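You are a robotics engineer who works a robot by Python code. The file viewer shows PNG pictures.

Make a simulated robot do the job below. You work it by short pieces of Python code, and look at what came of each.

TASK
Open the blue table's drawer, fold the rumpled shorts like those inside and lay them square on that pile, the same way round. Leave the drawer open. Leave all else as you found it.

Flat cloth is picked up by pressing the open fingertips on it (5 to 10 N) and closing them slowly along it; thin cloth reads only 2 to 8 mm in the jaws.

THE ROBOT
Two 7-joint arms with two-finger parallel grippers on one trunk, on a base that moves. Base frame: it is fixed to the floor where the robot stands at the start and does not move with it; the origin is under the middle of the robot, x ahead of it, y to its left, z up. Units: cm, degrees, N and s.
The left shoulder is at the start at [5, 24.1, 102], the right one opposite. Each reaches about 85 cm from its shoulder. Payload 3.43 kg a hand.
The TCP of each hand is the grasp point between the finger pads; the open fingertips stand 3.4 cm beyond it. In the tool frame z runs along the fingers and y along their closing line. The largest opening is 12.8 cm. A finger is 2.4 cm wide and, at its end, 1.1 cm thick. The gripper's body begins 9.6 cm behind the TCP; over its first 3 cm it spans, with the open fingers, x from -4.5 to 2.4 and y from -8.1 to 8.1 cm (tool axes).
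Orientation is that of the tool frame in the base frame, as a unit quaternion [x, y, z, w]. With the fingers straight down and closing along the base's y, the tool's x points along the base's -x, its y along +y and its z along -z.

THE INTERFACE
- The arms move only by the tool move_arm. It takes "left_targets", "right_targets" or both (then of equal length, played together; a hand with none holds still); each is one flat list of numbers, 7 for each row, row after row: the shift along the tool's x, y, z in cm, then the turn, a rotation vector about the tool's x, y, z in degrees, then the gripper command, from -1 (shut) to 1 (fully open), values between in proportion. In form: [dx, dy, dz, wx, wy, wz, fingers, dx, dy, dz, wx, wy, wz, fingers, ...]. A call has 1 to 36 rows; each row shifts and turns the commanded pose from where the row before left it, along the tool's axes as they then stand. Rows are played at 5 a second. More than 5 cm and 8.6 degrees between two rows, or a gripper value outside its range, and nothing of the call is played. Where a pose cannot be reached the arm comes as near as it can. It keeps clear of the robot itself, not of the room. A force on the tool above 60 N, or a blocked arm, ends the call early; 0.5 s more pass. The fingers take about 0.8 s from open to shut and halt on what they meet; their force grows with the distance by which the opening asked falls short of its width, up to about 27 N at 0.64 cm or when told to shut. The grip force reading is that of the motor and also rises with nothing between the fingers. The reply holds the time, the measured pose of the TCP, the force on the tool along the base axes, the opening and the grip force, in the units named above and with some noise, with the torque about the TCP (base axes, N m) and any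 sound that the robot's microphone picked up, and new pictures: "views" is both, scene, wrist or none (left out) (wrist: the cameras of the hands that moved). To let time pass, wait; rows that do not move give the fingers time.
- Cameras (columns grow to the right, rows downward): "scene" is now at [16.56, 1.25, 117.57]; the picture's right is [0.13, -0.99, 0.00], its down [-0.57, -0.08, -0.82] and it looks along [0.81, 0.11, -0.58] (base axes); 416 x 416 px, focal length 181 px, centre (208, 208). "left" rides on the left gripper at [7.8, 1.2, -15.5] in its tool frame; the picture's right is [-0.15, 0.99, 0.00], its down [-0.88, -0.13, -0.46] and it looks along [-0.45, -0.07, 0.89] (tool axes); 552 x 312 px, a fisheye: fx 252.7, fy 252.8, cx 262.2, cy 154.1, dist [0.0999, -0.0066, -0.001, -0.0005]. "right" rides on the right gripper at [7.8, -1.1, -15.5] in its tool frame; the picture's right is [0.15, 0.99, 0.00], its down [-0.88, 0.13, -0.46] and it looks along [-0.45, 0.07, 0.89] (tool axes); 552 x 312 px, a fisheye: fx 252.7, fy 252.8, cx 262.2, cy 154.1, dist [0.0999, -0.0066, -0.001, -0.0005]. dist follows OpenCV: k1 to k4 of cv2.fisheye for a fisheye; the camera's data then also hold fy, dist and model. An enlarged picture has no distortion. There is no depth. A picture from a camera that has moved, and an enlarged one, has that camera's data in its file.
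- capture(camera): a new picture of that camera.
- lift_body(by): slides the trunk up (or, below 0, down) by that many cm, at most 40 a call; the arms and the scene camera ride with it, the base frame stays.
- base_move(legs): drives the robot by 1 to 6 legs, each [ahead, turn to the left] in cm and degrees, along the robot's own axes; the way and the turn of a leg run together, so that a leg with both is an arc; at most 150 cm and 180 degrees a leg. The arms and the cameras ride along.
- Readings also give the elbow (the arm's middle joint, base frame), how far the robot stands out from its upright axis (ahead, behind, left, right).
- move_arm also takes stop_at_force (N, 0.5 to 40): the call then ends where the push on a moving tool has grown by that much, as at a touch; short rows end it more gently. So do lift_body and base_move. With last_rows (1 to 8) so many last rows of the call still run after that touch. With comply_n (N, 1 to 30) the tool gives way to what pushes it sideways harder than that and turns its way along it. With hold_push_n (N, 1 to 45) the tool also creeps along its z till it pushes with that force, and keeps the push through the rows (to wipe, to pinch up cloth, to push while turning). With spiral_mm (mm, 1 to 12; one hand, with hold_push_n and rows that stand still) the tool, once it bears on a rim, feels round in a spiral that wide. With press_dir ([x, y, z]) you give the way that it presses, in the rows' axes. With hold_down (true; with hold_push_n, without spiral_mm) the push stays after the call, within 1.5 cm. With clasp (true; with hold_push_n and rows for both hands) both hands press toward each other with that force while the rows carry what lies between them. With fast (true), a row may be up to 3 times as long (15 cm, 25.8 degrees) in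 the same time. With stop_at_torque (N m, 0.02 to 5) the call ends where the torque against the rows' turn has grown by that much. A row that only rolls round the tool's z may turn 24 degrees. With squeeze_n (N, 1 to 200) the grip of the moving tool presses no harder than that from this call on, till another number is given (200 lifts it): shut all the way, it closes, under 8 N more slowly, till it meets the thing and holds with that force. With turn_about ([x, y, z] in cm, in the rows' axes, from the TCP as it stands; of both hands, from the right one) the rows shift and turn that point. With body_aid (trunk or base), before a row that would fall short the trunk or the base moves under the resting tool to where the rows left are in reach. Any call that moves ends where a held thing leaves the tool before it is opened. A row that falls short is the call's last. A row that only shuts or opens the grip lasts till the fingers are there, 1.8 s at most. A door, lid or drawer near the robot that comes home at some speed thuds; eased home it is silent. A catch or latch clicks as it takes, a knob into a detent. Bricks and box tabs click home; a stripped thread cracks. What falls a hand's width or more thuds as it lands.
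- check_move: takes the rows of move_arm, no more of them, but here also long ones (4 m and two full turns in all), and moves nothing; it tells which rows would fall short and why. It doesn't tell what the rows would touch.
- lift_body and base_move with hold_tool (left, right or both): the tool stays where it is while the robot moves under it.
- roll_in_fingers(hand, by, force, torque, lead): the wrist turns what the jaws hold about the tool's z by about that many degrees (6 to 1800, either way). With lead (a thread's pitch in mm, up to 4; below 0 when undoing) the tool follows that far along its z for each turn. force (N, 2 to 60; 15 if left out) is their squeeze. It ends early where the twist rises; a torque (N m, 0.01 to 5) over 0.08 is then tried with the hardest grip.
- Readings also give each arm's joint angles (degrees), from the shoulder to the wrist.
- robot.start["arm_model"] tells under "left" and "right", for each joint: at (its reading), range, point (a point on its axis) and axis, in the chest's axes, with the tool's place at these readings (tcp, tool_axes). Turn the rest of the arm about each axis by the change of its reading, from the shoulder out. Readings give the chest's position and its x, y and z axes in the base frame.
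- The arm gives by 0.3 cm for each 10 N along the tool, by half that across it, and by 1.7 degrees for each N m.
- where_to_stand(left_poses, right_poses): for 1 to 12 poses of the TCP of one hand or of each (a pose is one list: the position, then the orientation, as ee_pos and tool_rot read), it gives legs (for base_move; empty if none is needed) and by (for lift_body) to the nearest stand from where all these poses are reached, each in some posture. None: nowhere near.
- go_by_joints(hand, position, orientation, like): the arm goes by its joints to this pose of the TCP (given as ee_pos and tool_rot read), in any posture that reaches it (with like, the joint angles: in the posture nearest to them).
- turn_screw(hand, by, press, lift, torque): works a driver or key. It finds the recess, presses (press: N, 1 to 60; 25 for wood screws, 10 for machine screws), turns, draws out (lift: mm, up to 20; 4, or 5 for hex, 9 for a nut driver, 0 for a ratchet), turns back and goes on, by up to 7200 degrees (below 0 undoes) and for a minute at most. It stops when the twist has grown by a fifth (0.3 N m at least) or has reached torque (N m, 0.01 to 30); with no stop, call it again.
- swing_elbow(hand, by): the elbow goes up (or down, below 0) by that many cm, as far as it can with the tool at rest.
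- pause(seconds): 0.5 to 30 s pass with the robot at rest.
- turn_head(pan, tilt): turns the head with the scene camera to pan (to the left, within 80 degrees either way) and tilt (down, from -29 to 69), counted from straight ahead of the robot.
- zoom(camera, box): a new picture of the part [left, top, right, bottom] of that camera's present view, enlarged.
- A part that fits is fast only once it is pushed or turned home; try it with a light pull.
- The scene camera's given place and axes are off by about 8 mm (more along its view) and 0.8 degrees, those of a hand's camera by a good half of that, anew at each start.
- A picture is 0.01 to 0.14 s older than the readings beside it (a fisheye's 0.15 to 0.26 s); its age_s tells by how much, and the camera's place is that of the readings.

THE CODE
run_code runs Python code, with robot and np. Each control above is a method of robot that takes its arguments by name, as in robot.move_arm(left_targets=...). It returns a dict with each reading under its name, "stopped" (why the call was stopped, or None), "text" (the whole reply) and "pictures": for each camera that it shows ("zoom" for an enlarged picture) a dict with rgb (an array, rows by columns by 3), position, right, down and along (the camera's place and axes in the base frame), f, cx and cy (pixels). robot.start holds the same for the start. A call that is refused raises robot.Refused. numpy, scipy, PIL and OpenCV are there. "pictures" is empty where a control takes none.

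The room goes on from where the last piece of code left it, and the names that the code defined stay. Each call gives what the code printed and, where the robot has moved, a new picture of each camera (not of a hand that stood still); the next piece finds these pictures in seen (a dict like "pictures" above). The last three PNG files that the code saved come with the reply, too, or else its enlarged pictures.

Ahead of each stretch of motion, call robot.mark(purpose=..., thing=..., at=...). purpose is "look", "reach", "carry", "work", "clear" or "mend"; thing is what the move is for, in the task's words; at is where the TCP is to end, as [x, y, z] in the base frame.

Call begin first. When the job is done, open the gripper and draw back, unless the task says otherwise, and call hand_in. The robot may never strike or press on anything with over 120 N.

Request:
begin()

```text
The code runs in /workdir/runs/start0.
time_s: 0.0
left_ee_pos: [52.03, 11.04, 88.35]
left_tool_rot: [0.0, 1.0, 0.0, 0.0]
left_ft_force: [0.0, 0.0, 0.0]
left_wrist_torque: [0.0, 0.0, 0.0]
left_opening: 12.8
left_finger_force: 0.0
left_joint angles: [102.4, 23.2, -90.7, 78.3, 100.4, -96.4, 55.6]
left_elbow: [33.6, 34.5, 108.2]
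right_ee_pos: [53.01, -30.2, 89.99]
right_tool_rot: [0.002, 1.0, 0.0, -0.001]
right_ft_force: [0.0, 0.0, 0.0]
right_wrist_torque: [0.0, 0.0, 0.0]
right_opening: 12.8
right_finger_force: 0.1
right_joint angles: [109.4, 45.2, -99.3, 78.4, -77.6, 97.3, -146.9]
right_elbow: [27.0, -44.7, 109.4]
trunk travel left (down, up): [-19.1, 21.0]
robot x, y, heading: [-0.16, -0.18, -0.4]
stands out: [58.0, 28.0, 41.0, 51.0]
chest position: [-0.0, -0.0, 101.99]
chest axes: [[1.0, 0.0, 0.0], [0.0, 1.0, 0.0], [0.0, 0.0, 1.0]]
head pan, tilt: [7.5, 35.4]
at 0 s; pictures: scene, right, left
```

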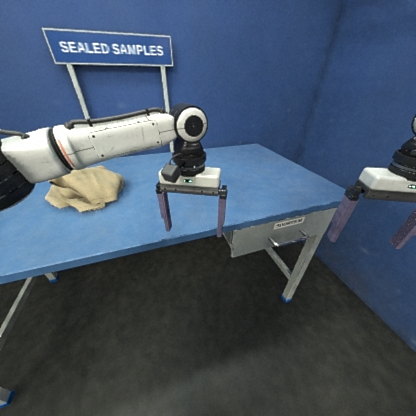

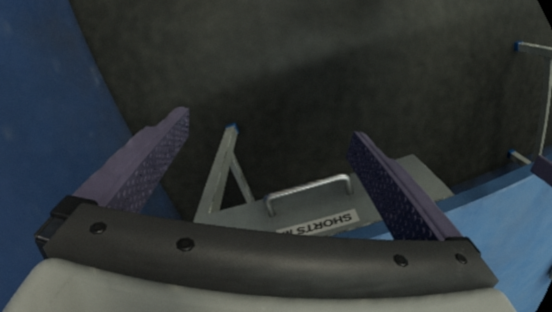

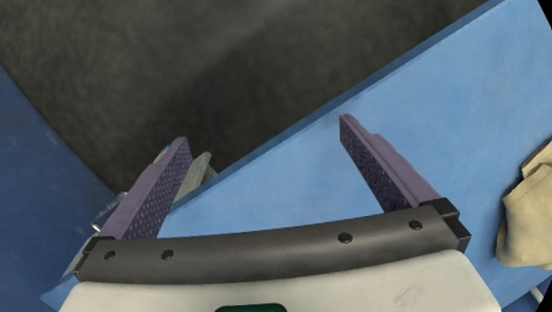

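```python
import numpy as np, cv2
from PIL import Image
print(robot.start.keys())
for k,v in robot.start['pictures'].items():
    print(k,{a:(b if a!='rgb' else b.shape) for a,b in v.items()})
print(robot.start['arm_model'])
z1=robot.zoom(camera='scene',box=[20,130,160,270])
z2=robot.zoom(camera='scene',box=[210,180,350,320])
for i,z in enumerate([z1,z2]):
    p=z['pictures']['zoom']; print({a:(b if a!='rgb' else b.shape) for a,b in p.items()})
    Image.fromarray(p['rgb']).save(f'z{i}.png')
Image.fromarray(robot.start['pictures']['scene']['rgb']).resize((1248,1248),Image.LANCZOS).save('s.png')
```

```text
dict_keys(['stopped', 'text', 'time_s', 'left_ee_pos', 'left_tool_rot', 'left_ft_force', 'left_wrist_torque', 'left_opening', 'left_finger_force', 'left_joint angles', 'left_elbow', 'right_ee_pos', 'right_tool_rot', 'right_ft_force', 'right_wrist_torque', 'right_opening', 'right_finger_force', 'right_joint angles', 'right_elbow', 'trunk travel left (down, up)', 'robot x, y, heading', 'stands out', 'chest position', 'chest axes', 'head pan, tilt', 'pictures', 'arm_model'])
scene {'position': array([ 16.56,   1.25, 117.57]), 'right': array([ 0.1302, -0.9915,  0.    ]), 'down': array([-0.574 , -0.0754, -0.8154]), 'along': array([ 0.8084,  0.1061, -0.5789]), 'f': 181.2, 'cx': 208.0, 'cy': 208.0, 'age_s': 0.04, 'rgb': (416, 416, 3)}
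right {'position': array([ 45.27, -31.34, 105.57]), 'right': array([-1.450e-01,  9.895e-01, -7.000e-04]), 'down': array([0.881 , 0.1294, 0.4551]), 'along': array([ 0.4503,  0.0654, -0.8904]), 'f': 252.7, 'cx': 262.2, 'cy': 154.1, 'fy': 252.8, 'dist': array([ 0.0999, -0.0066, -0.001 , -0.0005]), 'model': 'fisheye', 'age_s': 0.19, 'rgb': (312, 552, 3)}
left {'position': array([ 44.25,  12.15, 103.86]), 'right': array([ 1.447e-01,  9.894e-01, -2.000e-04]), 'down': array([ 0.8809, -0.1287,  0.4555]), 'along': array([ 0.4506, -0.066 , -0.8903]), 'f': 252.7, 'cx': 262.2, 'cy': 154.1, 'fy': 252.8, 'dist': array([ 0.0999, -0.0066, -0.001 , -0.0005]), 'model': 'fisheye', 'age_s': 0.222, 'rgb': (312, 552, 3)}
{'left': {'at': [102.4, 23.21, -90.68, 78.31, 100.37, -96.43, 55.62], 'range': [[-66.0, 170.0], [-23.0, 147.0], [-147.0, 147.0], [2.0, 144.0], [-164.0, 164.0], [-115.0, 115.0], [-172.0, 172.0]], 'point': [[5.0, 17.68, 0.0], [5.0, 24.12, 0.0], [13.35, 27.78, 1.84], [33.6, 34.5, 6.26], [40.59, 27.77, 7.69], [52.04, 11.04, 9.97], [52.04, 11.04, 4.47]], 'axis': [[0.0, -1.0, 0.0], [-0.2148, 0.0, 0.9767], [-0.8976, -0.3942, -0.1974], [0.2102, 0.0109, -0.9776], [-0.5613, 0.82, -0.1115], [-0.8252, -0.5648, 0.0004], [0.0006, -0.0002, 1.0]], 'slides': [False, False, False, False, False, False, False], 'tcp': [52.03, 11.04, -13.63], 'tool_axes': [[-1.0, -0.0001, 0.0006], [-0.0001, 1.0, 0.0002], [-0.0006, 0.0002, -1.0]]}, 'right': {'at': [109.42, 45.17, -99.33, 78.45, -77.55, 97.25, -146.88], 'range': [[-66.0, 170.0], [-23.0, 147.0], [-147.0, 147.0], [2.0, 144.0], [-164.0, 164.0], [-115.0, 115.0], [-172.0, 172.0]], 'point': [[5.0, -17.67, 0.0], [5.0, -24.11, 0.0], [11.18, -30.71, 2.18], [27.04, -44.71, 7.43], [36.05, -41.19, 9.06], [53.03, -30.19, 11.61], [53.03, -30.19, 6.11]], 'axis':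 [[0.0, -1.0, 0.0], [0.3326, 0.0, -0.9431], [0.6649, -0.7091, 0.2345], [-0.2197, 0.1143, 0.9688], [0.8326, 0.5396, 0.1251], [-0.5439, 0.8392, 0.0001], [-0.001, -0.0005, -1.0]], 'slides': [False, False, False, False, False, False, False], 'tcp': [53.01, -30.2, -11.99], 'tool_axes': [[-1.0, 0.003, 0.001], [0.003, 1.0, -0.0005], [-0.001, -0.0005, -1.0]]}}
{'position': array([ 16.56,   1.25, 117.57]), 'right': array([ 0.1302, -0.9915,  0.    ]), 'down': array([-0.574 , -0.0754, -0.8154]), 'along': array([ 0.8084,  0.1061, -0.5789]), 'f': 538.6, 'cx': 558.6, 'cy': 231.8, 'age_s': 0.04, 'rgb': (416, 416, 3)}
{'position': array([ 16.56,   1.25, 117.57]), 'right': array([ 0.1302, -0.9915,  0.    ]), 'down': array([-0.574 , -0.0754, -0.8154]), 'along': array([ 0.8084,  0.1061, -0.5789]), 'f': 538.6, 'cx': -5.9, 'cy': 83.2, 'age_s': 0.04, 'rgb': (416, 416, 3)}
at 0 s; pictures: z0.png, z1.png, s.png
```

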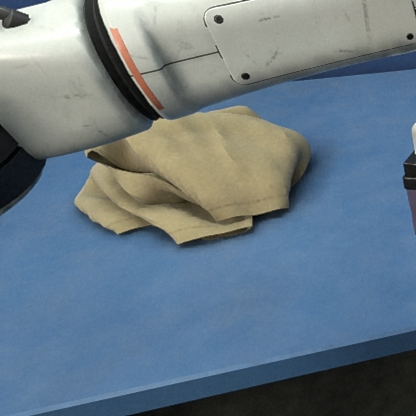

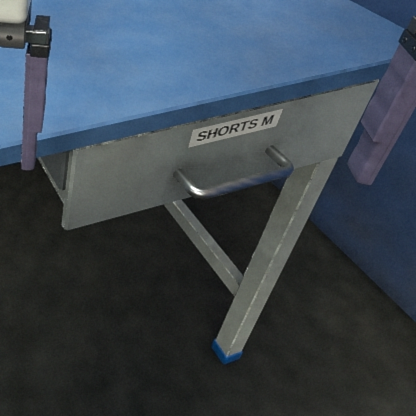

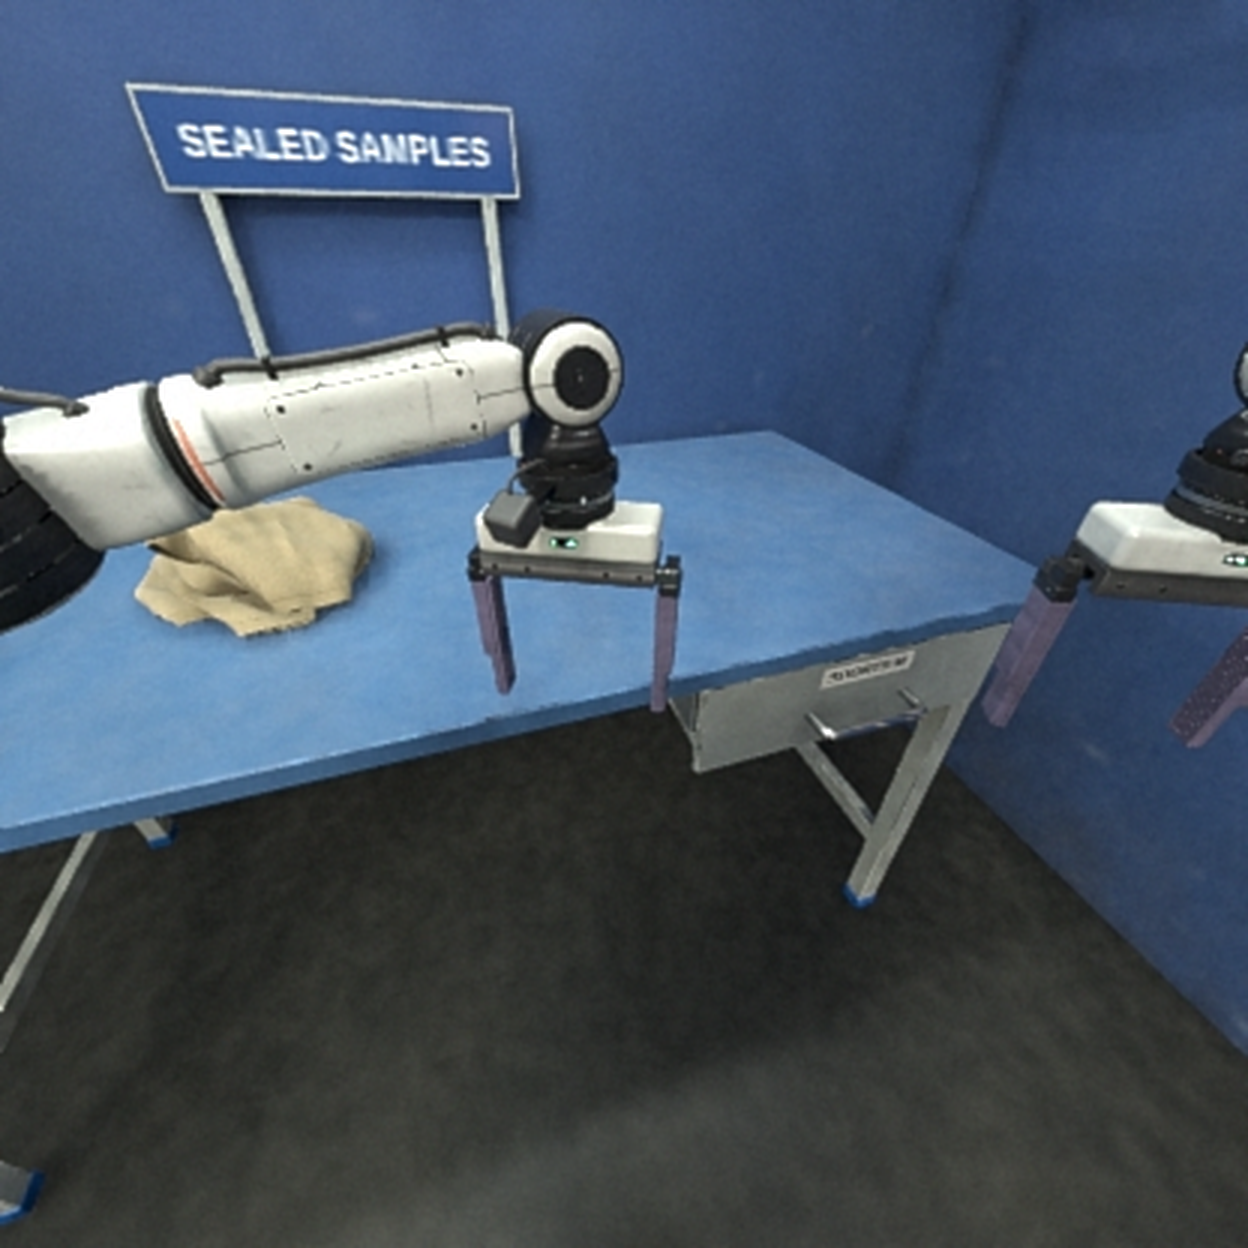

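```python
from scipy.spatial.transform import Rotation as Rot
def ray(p,u,v):
    if p.get('model')=='fisheye':
        K=np.array([[p['f'],0,p['cx']],[0,p['fy'],p['cy']],[0,0,1.]])
        xy=cv2.fisheye.undistortPoints(np.array([[[u,v]]],float),K,np.array(p['dist'],float))[0,0]
    else:
        xy=np.array([(u-p['cx'])/p['f'],(v-p['cy'])/p.get('fy',p['f'])])
    d=xy[0]*np.array(p['right'])+xy[1]*np.array(p['down'])+np.array(p['along'])
    return np.array(p['position'],float),d/np.linalg.norm(d)
def onz(p,u,v,z):
    o,d=ray(p,u,v); return o+d*(z-o[2])/d[2]
def tri(*obs):
    A=np.zeros((3,3));b=np.zeros(3);rs=[]
    for p,u,v in obs:
        o,d=ray(p,u,v);M=np.eye(3)-np.outer(d,d);A+=M;b+=M@o;rs.append((o,M))
    x=np.linalg.solve(A,b)
    return x.round(2),[round(float(np.linalg.norm(M@(x-o))),2) for o,M in rs]
def proj(p,X):
    X=np.atleast_2d(np.array(X,float))-np.array(p['position'])
    c=np.stack([X@p['right'],X@p['down'],X@p['along']],1)
    if p.get('model')=='fisheye':
        r=np.hypot(c[:,0],c[:,1]);th=np.arctan2(r,c[:,2]);k=p['dist']
        td=th*(1+k[0]*th**2+k[1]*th**4+k[2]*th**6+k[3]*th**8)
        s=td/np.maximum(r,1e-9)
        return np.stack([p['f']*c[:,0]*s+p['cx'],p['fy']*c[:,1]*s+p['cy']],1)
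    return np.stack([p['f']*c[:,0]/c[:,2]+p['cx'],p.get('fy',p['f'])*c[:,1]/c[:,2]+p['cy']],1)
def zoom(cam,box): return robot.zoom(camera=cam,box=box)['pictures']['zoom']
def save(p,name,s=2):
    im=Image.fromarray(p['rgb'] if isinstance(p,dict) else p); im.resize((int(im.width*s),int(im.height*s)),Image.LANCZOS).save(name)
S0=robot.start['pictures']
zs=zoom('scene',[255,200,325,270]); zr=zoom('right',[230,150,400,250]); zl=zoom('left',[30,120,260,312])
save(zs,'a.png');save(zr,'b.png');save(zl,'c.png')
print(zs['rgb'].shape,zr['rgb'].shape,zl['rgb'].shape)
```

```text
(416, 416, 3) (552, 552, 3) (552, 552, 3)
at 0 s; pictures: a.png, b.png, c.png
```

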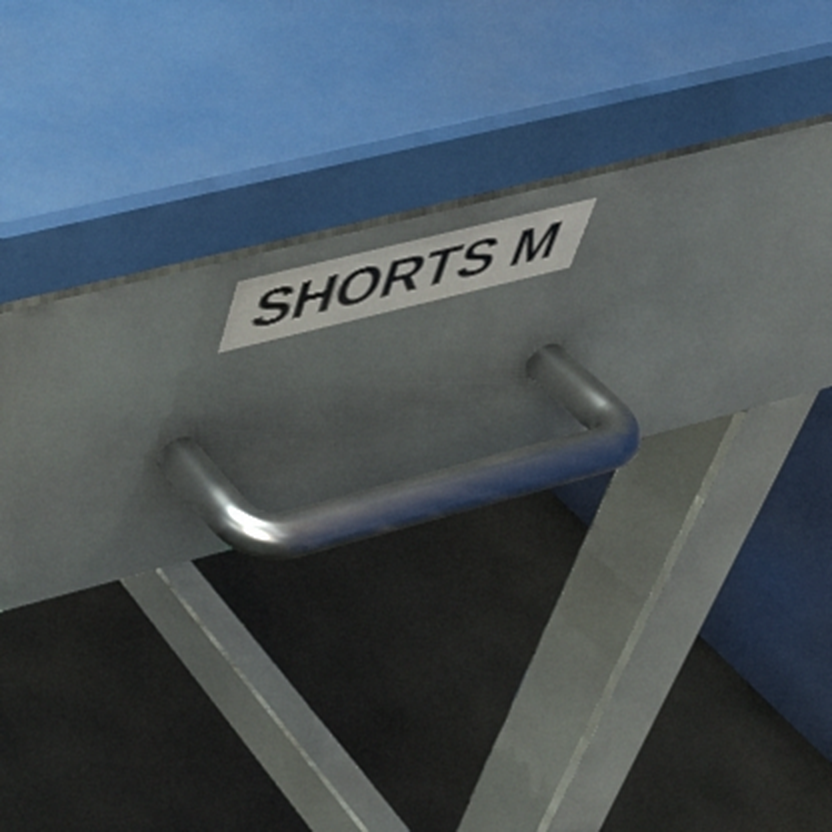

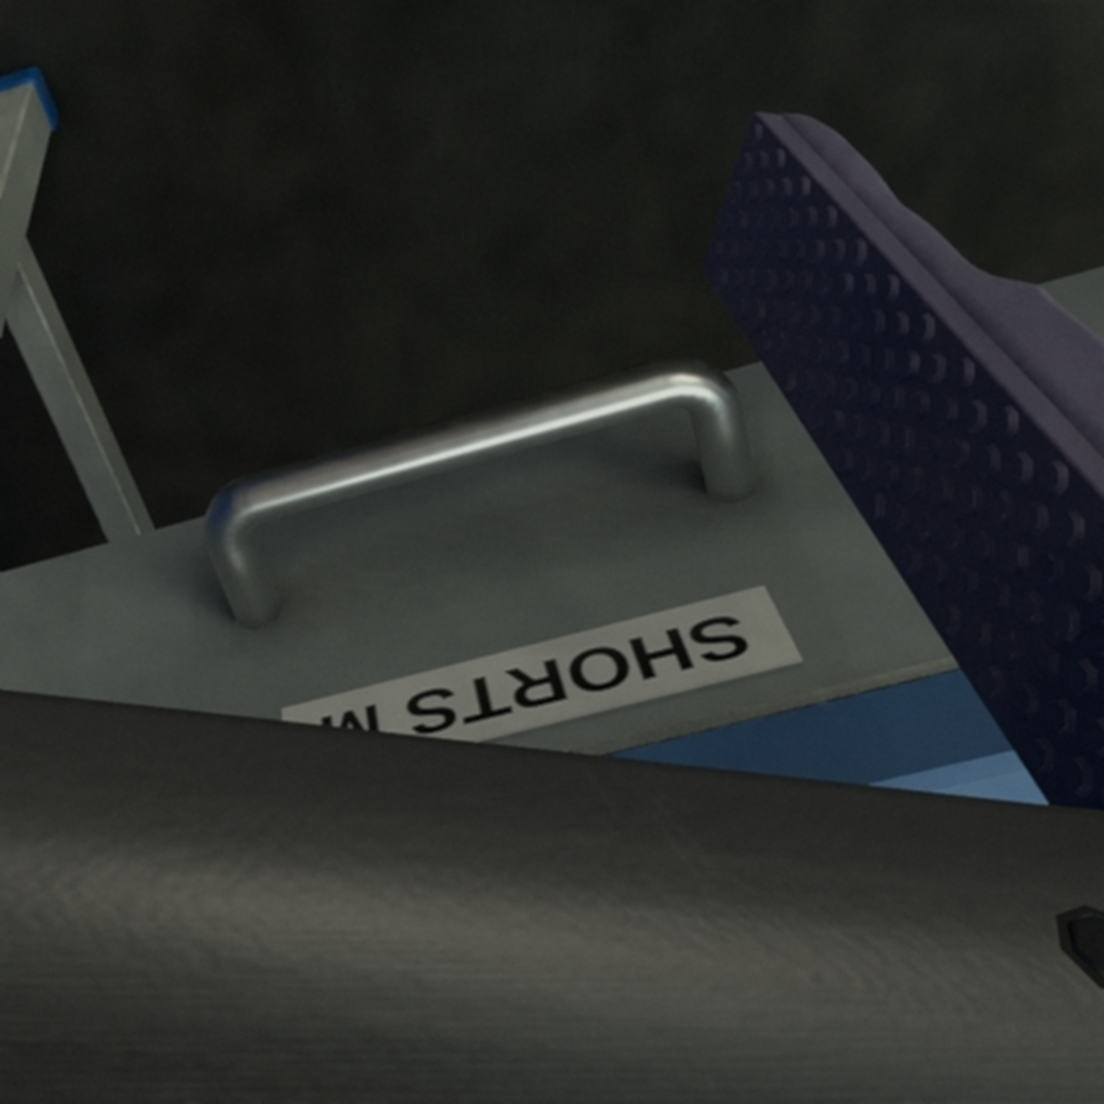

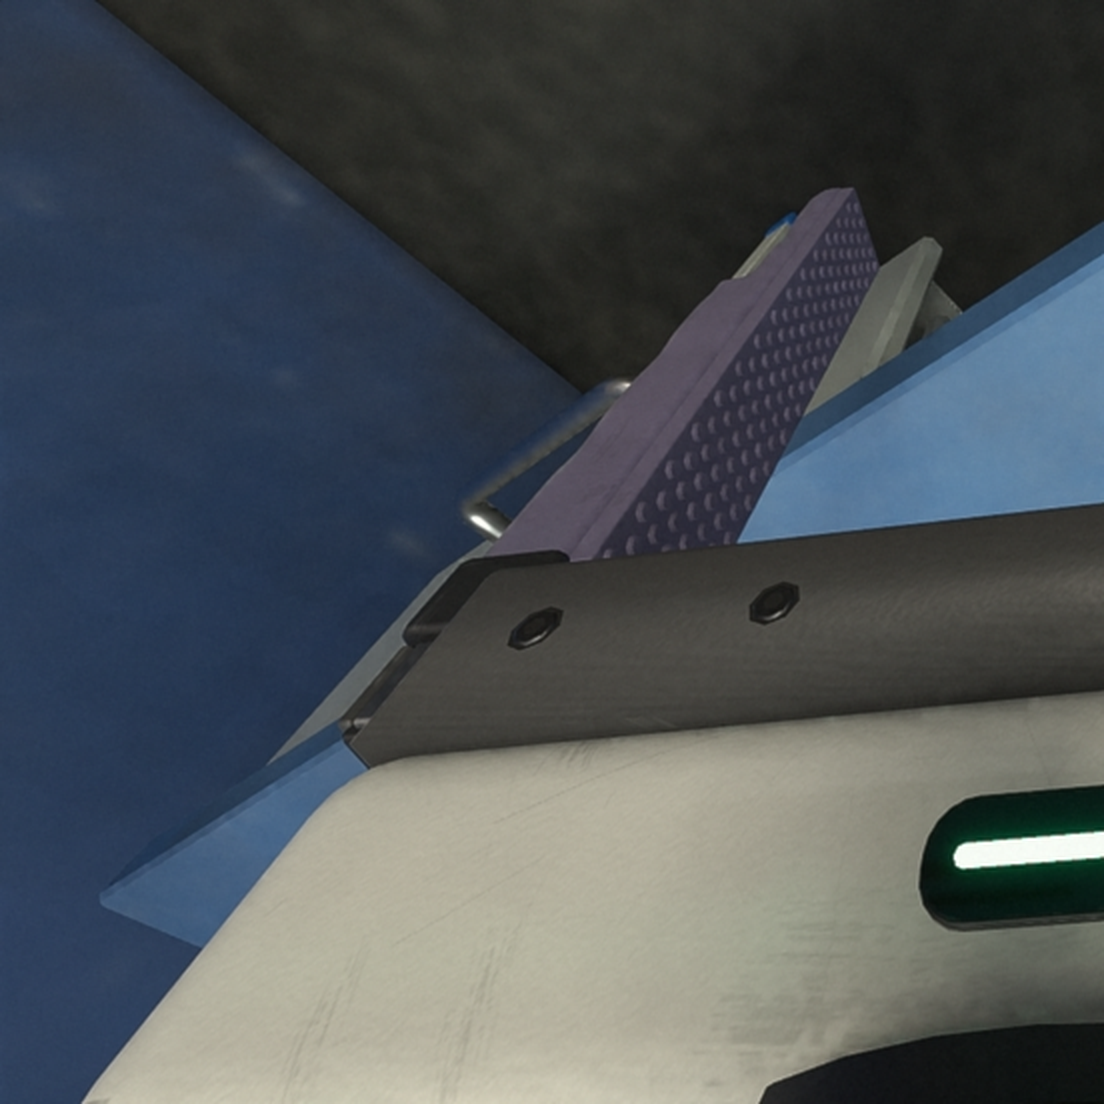

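```python
def T(a,b): return tri((zs,a[0]/2,a[1]/2),(zr,b[0]/2,b[1]/2))
print('label BL',T((219,352),(765,586)))
print('label TL',T((239,281),(802,660)))
print('label BR',T((571,266),(283,708)))
print('hl root',T((180,455),(731,482)))
print('hr root',T((548,362),(256,607)))
print('hl bend',T((258,535),(702,388)))
print('hr bend',T((620,440),(228,510)))
# table edge: planes through rays
def plane(p,a,b):
    o,d1=ray(p,*a);_,d2=ray(p,*b);n=np.cross(d1,d2);n/=np.linalg.norm(n);return n,n@o
for z in [70,72,74,75,76,78]:
    print(z,onz(zs,0,222/2,z).round(1),onz(zs,830/2,42/2,z).round(1),onz(zr,1020/2,767/2,z).round(1),onz(zl,1100/2,270/2,z).round(1),onz(zl,104/2,905/2,z).round(1), onz(S0['scene'],0,827/3,z).round(1))
print('foot',onz(S0['scene'],860/3,905/3,0),onz(S0['scene'],20/3,1215/3,0),onz(S0['scene'],160/3,845/3,0))
print('wall',onz(S0['scene'],950/3,770/3,0),onz(S0['scene'],1240/3,1045/3,0))
```

```text
label BL (array([ 65.98, -14.59,  76.45]), [1.07, 1.07])
label TL (array([ 65.96, -14.64,  79.1 ]), [1.03, 1.03])
label BR (array([ 71.09, -25.58,  76.78]), [1.19, 1.19])
hl root (array([ 65.78, -14.19,  72.44]), [1.05, 1.05])
hr root (array([ 71.46, -26.11,  72.64]), [1.21, 1.21])
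hl bend (array([ 62.96, -15.89,  72.38]), [1.15, 1.15])
hr bend (array([ 68.54, -27.4 ,  72.29]), [1.23, 1.23])
70 [ 77.9 -10.5  70. ] [ 93.7 -44.   70. ] [78.1  0.6 70. ] [62.6  8.9 70. ] [106.4 -74.9  70. ] [40.5 66.7 70. ]
72 [ 75.3 -10.   72. ] [ 90.5 -42.1  72. ] [76.3 -1.2 72. ] [61.5  9.1 72. ] [102.7 -69.8  72. ] [39.5 64.  72. ]
74 [72.7 -9.6 74. ] [ 87.2 -40.2  74. ] [74.5 -3.  74. ] [60.4  9.3 74. ] [ 99.1 -64.6  74. ] [38.5 61.2 74. ]
75 [71.4 -9.3 75. ] [ 85.6 -39.2  75. ] [73.5 -3.9 75. ] [59.9  9.4 75. ] [ 97.2 -62.1  75. ] [38.  59.9 75. ]
76 [70.2 -9.1 76. ] [ 84.  -38.3  76. ] [72.6 -4.8 76. ] [59.3  9.5 76. ] [ 95.4 -59.5  76. ] [37.5 58.5 76. ]
78 [67.6 -8.6 78. ] [ 80.7 -36.4  78. ] [70.8 -6.6 78. ] [58.3  9.7 78. ] [ 91.7 -54.4  78. ] [36.5 55.7 78. ]
foot [ 83.33784324 -41.44946654   0.        ] [ 1.97437578e+01  9.15730324e+01 -1.42108547e-14] [ 7.64693347e+01  1.20287000e+02 -1.42108547e-14]
wall [ 1.24466369e+02 -7.37152913e+01 -1.42108547e-14] [ 6.62336219e+01 -1.03250620e+02  1.42108547e-14]
at 0 s; pictures: none, as the robot has not moved
```

```python
def pose(r,h): return np.array(r[h+'_ee_pos'],float),Rot.from_quat(r[h+'_tool_rot'])
def tips(r,h):
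    p,R=pose(r,h);w=r[h+'_opening']/2
    return np.array([p+R.apply([sx*1.2,sy*w,3.4]) for sy in(-1,1) for sx in(-1,1)])
def overlay(p,pts,name,s=2,col=(255,0,0)):
    im=cv2.resize(p['rgb'],None,fx=s,fy=s,interpolation=cv2.INTER_CUBIC)
    for i,(u,v) in enumerate(proj(p,pts)):
        c=(int(round(u*s)),int(round(v*s)))
        cv2.circle(im,c,3,col,-1);cv2.putText(im,str(i),(c[0]+4,c[1]-4),0,0.5,col,1)
    Image.fromarray(im).save(name)
za=zoom('scene',[150,165,235,250]);zb=zoom('scene',[320,170,416,266])
overlay(za,tips(robot.start,'left'),'a.png');overlay(zb,tips(robot.start,'right'),'b.png');overlay(S0['right'],tips(robot.start,'right'),'c.png')
```

```text
at 0 s; pictures: a.png, b.png, c.png
```

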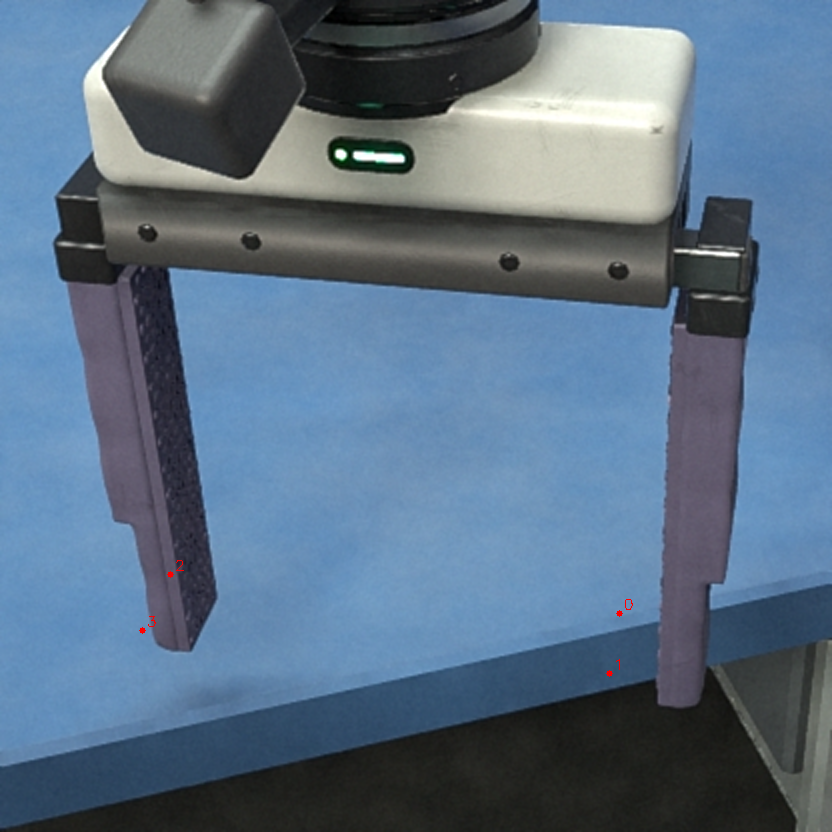

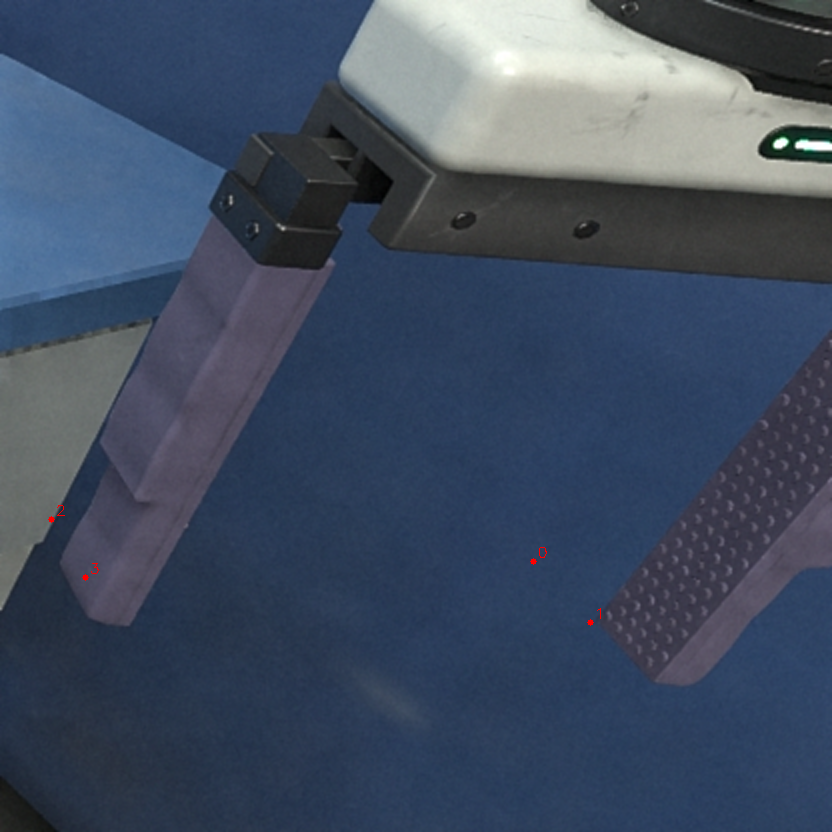

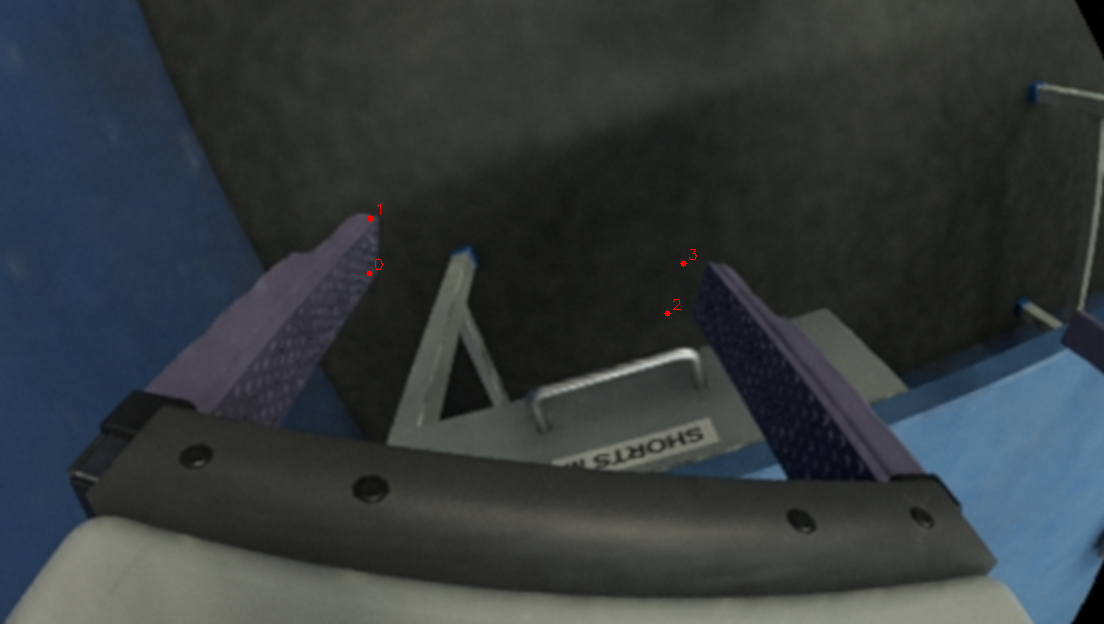

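```python
zr1=zoom('right',[150,80,230,160]);zr2=zoom('right',[320,110,400,190]);zl1=zoom('left',[150,115,230,195]);zl2=zoom('left',[310,95,390,175])
def ov(p,pts,s=1.5,col=(255,0,0)):
    im=cv2.resize(p['rgb'],None,fx=s,fy=s,interpolation=cv2.INTER_CUBIC)
    for i,(u,v) in enumerate(proj(p,pts)):
        if abs(u)>1e4 or abs(v)>1e4: continue
        c=(int(round(u*s)),int(round(v*s)))
        cv2.circle(im,c,2,col,-1);cv2.putText(im,str(i),(c[0]+4,c[1]-4),0,0.5,col,1)
    return im
def br(im,g=0.6): return (255*(im/255.)**g).astype(np.uint8)
Image.fromarray(br(np.hstack([ov(zr1,tips(robot.start,'right'),1),ov(zr2,tips(robot.start,'right'),1)]))).save('a.png')
Image.fromarray(br(np.hstack([ov(zl1,tips(robot.start,'left'),1),ov(zl2,tips(robot.start,'left'),1)]))).save('b.png')
print({a:b for a,b in zr1.items() if a!='rgb'})
save(br(S0['left']['rgb']),'c.png',2.5)
```

```text
{'position': array([ 45.27, -31.34, 105.57]), 'right': array([-1.450e-01,  9.895e-01, -7.000e-04]), 'down': array([0.881 , 0.1294, 0.4551]), 'along': array([ 0.4503,  0.0654, -0.8904]), 'f': 1586.2, 'cx': 754.7, 'cy': 505.6, 'age_s': 0.19}
at 0 s; pictures: a.png, b.png, c.png
```

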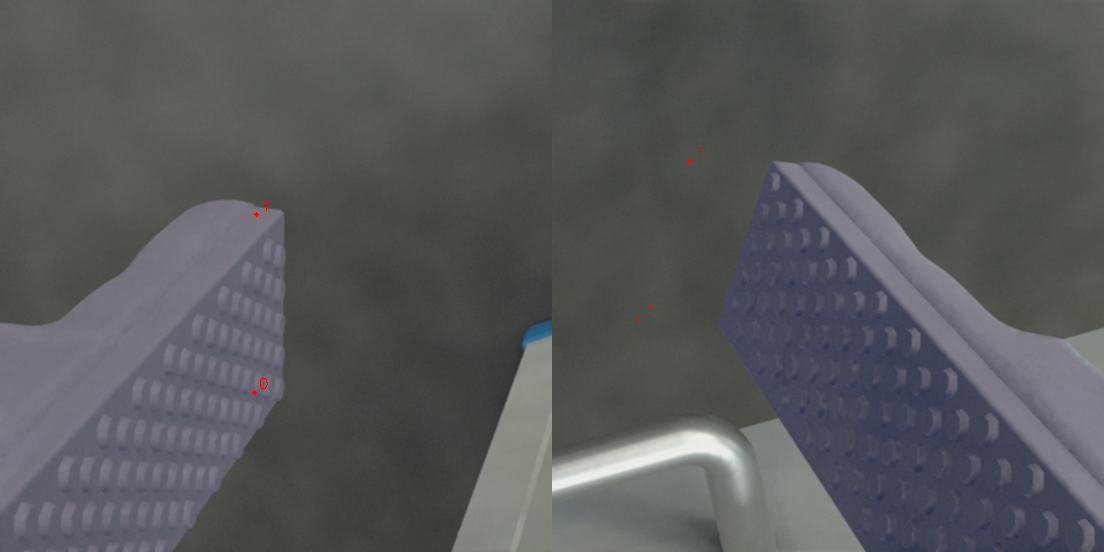

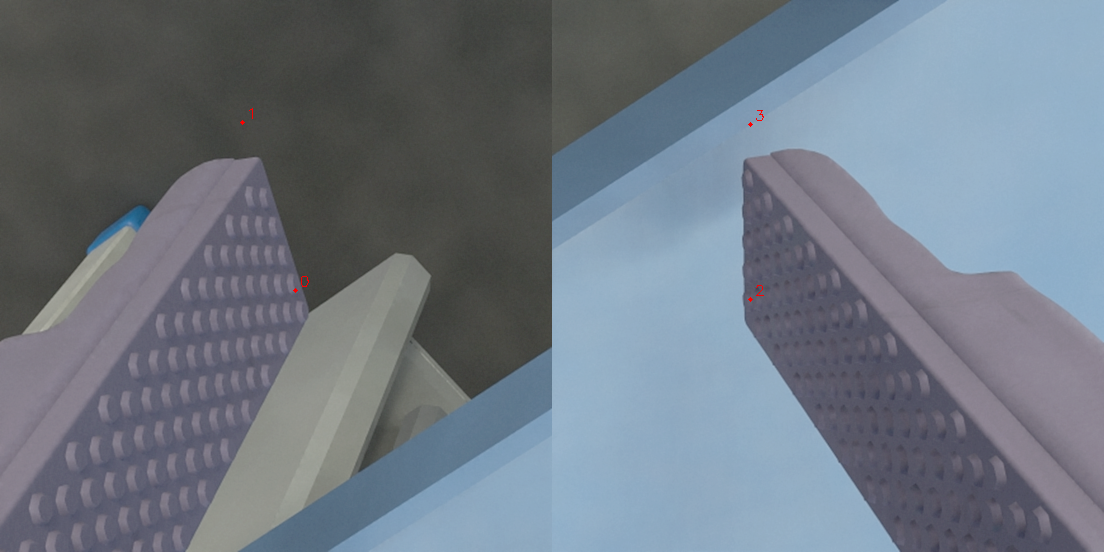

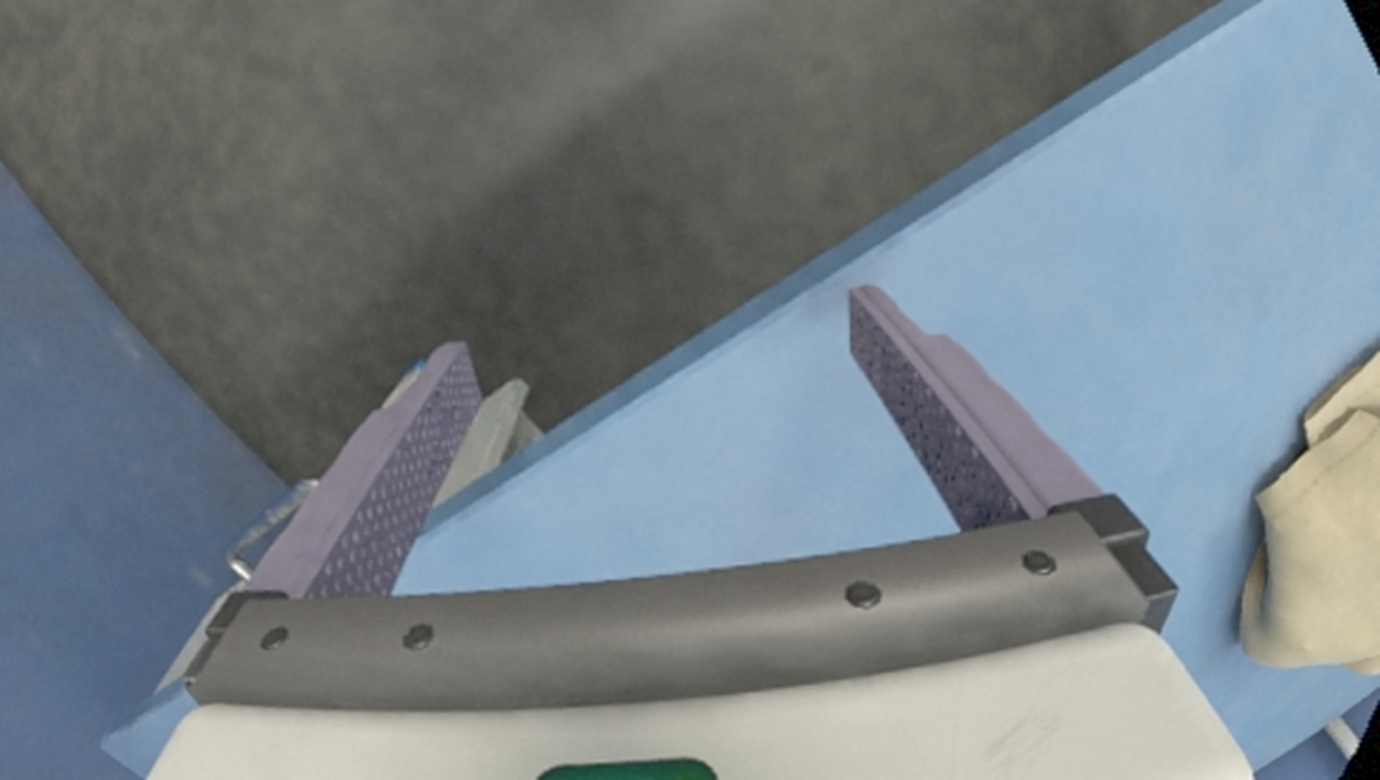

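```python
from scipy.optimize import least_squares
def corr(p,c):
    q=dict(p);M=np.stack([p['right'],p['down'],p['along']],1)
    q['position']=np.array(p['position'])+M@c[:3]
    M2=M@Rot.from_rotvec(np.radians(c[3:])).as_matrix()
    q['right'],q['down'],q['along']=M2[:,0],M2[:,1],M2[:,2];return q
tl=tips(robot.start,'left');tr=tips(robot.start,'right')
def uv(u,v,s): return ((u+.5)/s-.5,(v+.5)/s-.5)
known=[('scene',za,uv(657,705,2),tl[1]),('scene',za,uv(217,597,2),tl[2]),('scene',za,uv(191,651,2),tl[3]),
('scene',zb,uv(603,620,2),tr[0]),('scene',zb,uv(655,683,2),tr[1]),('scene',zb,uv(130,625,2),tr[3]),
('right',zr1,(284,211),tr[1]),('right',zr1,(283,394),tr[0]),('right',zr2,(222,161),tr[3]),('right',zr2,(168,320),tr[2]),
('left',zl1,(260,157),tl[1]),('left',zl1,(309,317),tl[0]),('left',zl2,(192,158),tl[3]),('left',zl2,(193,319),tl[2])]
screws=[('scene',za,uv(*a,2),'left',i) for a,i in zip([(147,233),(251,241),(509,262),(618,270)],[3,2,1,0])]+\
[('scene',zb,uv(*a,2),'right',i) for a,i in zip([(462,219),(586,229)],[3,2])]+\
[('right',S0['right'],uv(*a,2),'right',i) for i,a in enumerate([(196,456),(371,489),(801,520),(922,517)])]+\
[('left',S0['left'],uv(*a,2.5),'left',i) for i,a in enumerate([(274,638),(418,636),(863,595),(1039,563)])]
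Z1=z2['pictures']['zoom']
ties=[[('scene',zs,uv(*a,2)),('right',zr,uv(*b,2))] for a,b in [((219,352),(765,586)),((239,281),(802,660)),((571,266),(283,708))]]
ties.append([('scene',Z1,(64,229)),('right',S0['right'],uv(825,309,2)),('left',zl1,(398,254))])
ties.append([('scene',S0['scene'],uv(160,845,3)),('right',S0['right'],uv(1020,303,2))])
ties.append([('scene',Z1,(226,364)),('right',S0['right'],uv(464,247,2))])
idx={'scene':0,'left':1,'right':2}
def ang(p,c,u,X):
    o,d=ray(corr(p,c),*u);e=X-o;e/=np.linalg.norm(e);return np.degrees(np.cross(d,e))
def res(x):
    C=x[:18].reshape(3,6);sx,sz,s1,s2=x[18:22];P=x[22:].reshape(-1,3);r=[]
    r+=list(C[0]/np.array([.5,.5,.9,.5,.5,.5]))+list(C[1]/np.array([.3,.3,.5,.3,.3,.3]))+list(C[2]/np.array([.3,.3,.5,.3,.3,.3]))
    for cam,p,u,X in known: r+=list(ang(p,C[idx[cam]],u,X)/(0.12 if cam=='scene' else 0.2))
    for cam,p,u,h,i in screws:
        pp,R=pose(robot.start,h);X=pp+R.apply([sx,[-s1,-s2,s2,s1][i],sz]);r+=list(ang(p,C[idx[cam]],u,X)/(0.1 if cam=='scene' else 0.3))
    for j,t in enumerate(ties):
        for cam,p,u in t: r+=list(ang(p,C[idx[cam]],u,P[j])/(0.06 if j<3 else 0.3))
    r+=[P[4,2]/1.,P[5,2]/1.,(P[0,2]-P[2,2])/.05]
    return np.array(r)
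x0=np.r_[np.zeros(18),2,-9,5,3,np.concatenate([tri(*[(p,*u) for _,p,u in t])[0] for t in ties])]
sol=least_squares(res,x0);x=sol.x;CAL={k:x[6*i:6*i+6] for k,i in idx.items()}
np.set_printoptions(precision=2,suppress=True,linewidth=150)
print(CAL,x[18:22],x[22:].reshape(-1,3),sol.cost,len(sol.fun),np.abs(sol.fun).max())
c=lambda p,cam:corr(p,CAL[cam])
czs,czr,czl=c(zs,'scene'),c(zr,'right'),c(zl,'left');cs=c(S0['scene'],'scene')
def T(a,b): return tri((czs,a[0]/2,a[1]/2),(czr,b[0]/2,b[1]/2))
print('hl root',T((180,455),(731,482)));print('hr root',T((548,362),(256,607)));print('hl bend',T((258,535),(702,388)));print('hr bend',T((620,440),(228,510)))
for z in [78,80,81,82,83,84]:
    print(z,onz(czs,0,222/2,z).round(1),onz(czs,830/2,42/2,z).round(1),onz(czr,1020/2,767/2,z).round(1),onz(czl,1100/2,270/2,z).round(1),onz(czl,104/2,905/2,z).round(1), onz(cs,0,827/3,z).round(1))
```

```text
{'scene': array([-0.52, -0.48, -0.14,  0.37, -0.95, -0.91]), 'left': array([ 0.03, -0.36, -0.5 , -0.05, -0.22,  0.1 ]), 'right': array([-0.61, -0.01,  1.07,  0.17, -0.23,  0.22])} [  2.3  -10.35   5.32   2.91] [[ 68.43 -14.09  74.56]
 [ 68.47 -14.11  77.25]
 [ 74.27 -25.62  74.57]
 [ 61.81  -0.43  64.76]
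 [ 75.34 122.92  -0.09]
 [ 85.3  -39.92  -0.15]] 17.935808169278246 144 2.1487320136282992
hl root (array([ 68.14, -13.71,  70.43]), [0.0, 0.0])
hr root (array([ 74.4 , -26.17,  70.48]), [0.01, 0.01])
hl bend (array([ 65.08, -15.54,  70.53]), [0.11, 0.11])
hr bend (array([ 71.08, -27.51,  70.38]), [0.03, 0.03])
78 [69.2 -7.2 78. ] [ 83.6 -35.4  78. ] [70.4 -8.2 78. ] [57.9  9.7 78. ] [ 91.9 -55.8  78. ] [35.8 57.2 78. ]
80 [66.6 -6.7 80. ] [ 80.3 -33.5  80. ] [ 68.5 -10.   80. ] [56.8  9.9 80. ] [ 88.2 -50.6  80. ] [34.9 54.5 80. ]
81 [65.3 -6.5 81. ] [ 78.6 -32.6  81. ] [ 67.6 -10.9  81. ] [56.3 10.  81. ] [ 86.4 -48.   81. ] [34.4 53.1 81. ]
82 [64.  -6.3 82. ] [ 76.9 -31.7  82. ] [ 66.7 -11.8  82. ] [55.7 10.1 82. ] [ 84.5 -45.3  82. ] [33.9 51.7 82. ]
83 [62.7 -6.  83. ] [ 75.2 -30.7  83. ] [ 65.8 -12.7  83. ] [55.2 10.2 83. ] [ 82.7 -42.7  83. ] [33.4 50.3 83. ]
84 [61.4 -5.8 84. ] [ 73.6 -29.8  84. ] [ 64.8 -13.6  84. ] [54.6 10.3 84. ] [ 80.8 -40.1  84. ] [32.9 48.9 84. ]
at 0 s; pictures: none, as the robot has not moved
```

```python
TH=np.radians(27.2);N=np.array([np.cos(TH),np.sin(TH),0]);Tt=np.array([-np.sin(TH),np.cos(TH),0]);Z=np.array([0,0,1.])
def W(n,t,z): return n*N+t*Tt+z*Z
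def NT(X): X=np.array(X);return np.stack([X@N,X@Tt,X@Z],-1)
ZT=81.3
for nm,(u,v) in dict(backR=(775,432),backmid=(400,468),sh1=(135,595),sh2=(243,637),sh3=(372,545),sh4=(305,497),sh5=(350,598)).items(): print(nm,NT(onz(cs,u/3,v/3,ZT)))
print(NT([[68.14,-13.71,70.43],[74.4,-26.17,70.48],[65.08,-15.54,70.53],[71.08,-27.51,70.38]]))
print('bar',T((440,490),(465,440)),NT(T((440,490),(465,440))[0]))
from scipy.spatial.transform import Slerp
from scipy.interpolate import PchipInterpolator
ST={'r':robot.start}
def cur(h): return pose(ST['r'],h)
def frame(z,y):
    z=np.array(z,float);z/=np.linalg.norm(z);y=np.array(y,float);y=y-z*(y@z);y/=np.linalg.norm(y)
    return Rot.from_matrix(np.stack([np.cross(y,z),y,z],1))
def g_of(w): return float(np.clip(w/6.4-1,-1,1))
GR={'left':1.,'right':1.}
def rows_from(p0,R0,path):
    out=[]
    for p,R,g in path:
        out+=list(R0.inv().apply(p-p0))+list(np.degrees((R0.inv()*R).as_rotvec()))+[float(np.clip(g,-1,1))];p0,R0=p,R
    return [float(a) for a in out]
def nsteps(h,wps,v,w,start=None):
    p,R=start or cur(h);ns=[]
    for q,Q,g in wps:
        ns.append(max(np.linalg.norm(q-p)/v,np.degrees((R.inv()*Q).magnitude())/w,1e-3));p,R=q,Q
    return np.array(ns)
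def smooth(h,wps,ns,n,start=None,g0=None):
    p,R=start or cur(h);s=np.r_[0,np.cumsum(ns)];s/=s[-1]
    P=np.array([p]+[a[0] for a in wps]);Rs=Rot.concatenate([R]+[a[1] for a in wps]);G=[GR[h] if g0 is None else g0]+[a[2] for a in wps]
    u=np.arange(1,n+1)/n;u=np.clip(u-0.25*np.sin(2*np.pi*u)/(2*np.pi),0,1)
    PP=PchipInterpolator(s,P)(u) if len(wps)>1 else P[0]+u[:,None]*(P[1]-P[0])
    RR=Slerp(s,Rs)(u);GG=np.interp(u,s,G)
    return [(PP[i],RR[i],GG[i]) for i in range(n)]
def okrows(r,k=1):
    a=np.array(r).reshape(-1,7);return np.linalg.norm(a[:,:3],axis=1).max()<4.95*k and np.linalg.norm(a[:,3:6],axis=1).max()<8.5*k
def plan(left=None,right=None,v=3.5,w=6.5,nmin=1):
    H={h:x for h,x in (('left',left),('right',right)) if x}
    NS={h:nsteps(h,x,v,w) for h,x in H.items()}
    if len(H)==2 and len(left)==len(right):
        m=np.maximum(NS['left'],NS['right']);NS={'left':m,'right':m}
    n=max(nmin,int(np.ceil(max(a.sum() for a in NS.values()))))
    while True:
        R={h+'_targets':rows_from(*cur(h),smooth(h,x,NS[h],n)) for h,x in H.items()}
        if all(okrows(r) for r in R.values()): return R
        n+=1
def show(r):
    ST['r']=r
    print('t',r['time_s'],'stopped',r['stopped'])
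    for h in('left','right'):
        print(' ',h,NT(r[h+'_ee_pos']),'F',NT(r[h+'_ft_force']),'open',r[h+'_opening'],'gf',r[h+'_finger_force'],'q',r[h+'_joint angles'],'elb',NT(r[h+'_elbow']))
    ex=[l for l in r['text'].split('\n') if not any(l.startswith(k) for k in('time_s','left_','right_','trunk tr','robot x','stands','chest','head pan'))]
    if ex: print('  ',' | '.join(ex))
def play(R,**kw):
    n=len(list(R.values())[0])//7
    for i in range(0,n,36):
        r=robot.move_arm(**{k:x[7*i:7*(i+36)] for k,x in R.items()},**kw);ST['r']=r
        for k,x in R.items(): GR[k.split('_')[0]]=x[7*i:7*(i+36)][-1]
        if r['stopped']: break
    show(r);return r
def go(left=None,right=None,v=3.5,w=6.5,nmin=1,**kw): return play(plan(left,right,v,w,nmin),**kw)
def chk(left=None,right=None,v=6,w=12):
    H={h:x for h,x in (('left',left),('right',right)) if x}
    NS={h:nsteps(h,x,v,w) for h,x in H.items()}
    if len(H)==2 and len(left)==len(right):
        m=np.maximum(NS['left'],NS['right']);NS={'left':m,'right':m}
    n=min(36,int(np.ceil(max(a.sum() for a in NS.values())))+1)
    r=robot.check_move(**{h+'_targets':rows_from(*cur(h),smooth(h,x,NS[h],n)) for h,x in H.items()});print(n,r['text']);return r
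HB=np.array([50.6,-50.3,70.45])
for sg in(1,-1):
    a=np.radians(40);zt=N*np.cos(a)-Z*np.sin(a);Rh=frame(zt,sg*(N*np.sin(a)+Z*np.cos(a)))
    pg=W(*HB)-1.9*zt
    print(sg,np.degrees((cur('right')[1].inv()*Rh).magnitude()))
    chk(right=[(pg-8*zt,Rh,0),(pg,Rh,0),(pg-33*N,Rh,0)])
```

```text
backR [129.83 -82.15  81.3 ]
backmid [130.48   2.51  81.3 ]
sh1 [90.73 34.17 81.3 ]
sh2 [76.37 19.17 81.3 ]
sh3 [96.32  6.31 81.3 ]
sh4 [119.75  18.28  81.3 ]
sh5 [81.52  8.29 81.3 ]
[[ 54.34 -43.34  70.43]
 [ 54.21 -57.28  70.48]
 [ 50.78 -43.57  70.53]
 [ 50.64 -56.96  70.38]]
bar (array([ 67.81, -21.39,  70.44]), [0.01, 0.01]) [ 50.53 -50.02  70.44]
1 78.5164153605883
15 every row is in reach
-1 123.89427071108388
19 right hand would fall short: row 6, 7, 8, 9, 10, 11, 12, 13, 14, 15, 16, 17, 18, 19 (row 6: joint 7 at its end (1 is at the shoulder); short by 1.3 cm and 11.0 degrees; another posture of the arm reaches the last pose; with body_aid the robot looks for a place from which the rows are in reach)
at 0 s; pictures: scene
```

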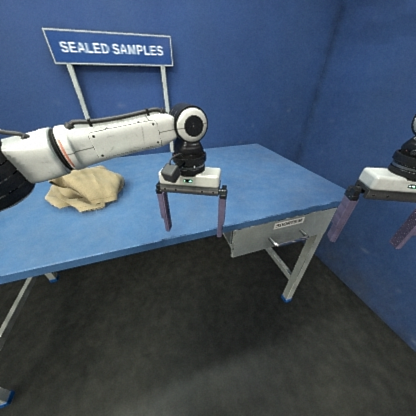

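```python
a=np.radians(40);zt=N*np.cos(a)-Z*np.sin(a);Rh=frame(zt,(N*np.sin(a)+Z*np.cos(a)))
pg=W(*HB)-1.9*zt
robot.mark(purpose='reach',thing='drawer handle',at=list(pg))
r=go(right=[(pg-6*zt,Rh,g_of(4.0))])
def cap(cam): return corr(robot.capture(camera=cam)['pictures'][cam],CAL[cam])
def zm(cam,box): return corr(zoom(cam,box),CAL[cam])
pr=cap('right')
pts=np.array([W(54.3,-43.3,70.45),W(54.3,-57.3,70.45),W(50.6,-45,70.45),W(50.6,-50.3,70.45),W(50.6,-55,70.45)])
Image.fromarray(br(ov(pr,np.vstack([pts,tips(r,'right')]),2))).save('a.png')
ps=zm('scene',[240,170,380,310]);Image.fromarray(br(ov(ps,np.vstack([pts,tips(r,'right')]),2))).save('b.png')
```

```text
t 3.1 stopped None
  left [ 51.31 -13.96  88.35] F [-0.05 -0.31  0.2 ] open 12.8 gf 0.1 q [102.3, 23.2, -90.7, 78.4, 100.3, -96.4, 55.6] elb [ 45.65  15.33 108.3 ]
  right [ 44.55 -50.26  75.58] F [0.14 0.49 2.5 ] open 4.0 gf 0.1 q [81.4, 57.8, -98.9, 95.8, -117.2, 26.6, -63.7] elb [ -2.17 -54.32  99.  ]
   right joints allow a turn about the tool's z of: [310.0, -170.0]
at 3 s; pictures: scene, right, a.png, b.png
```

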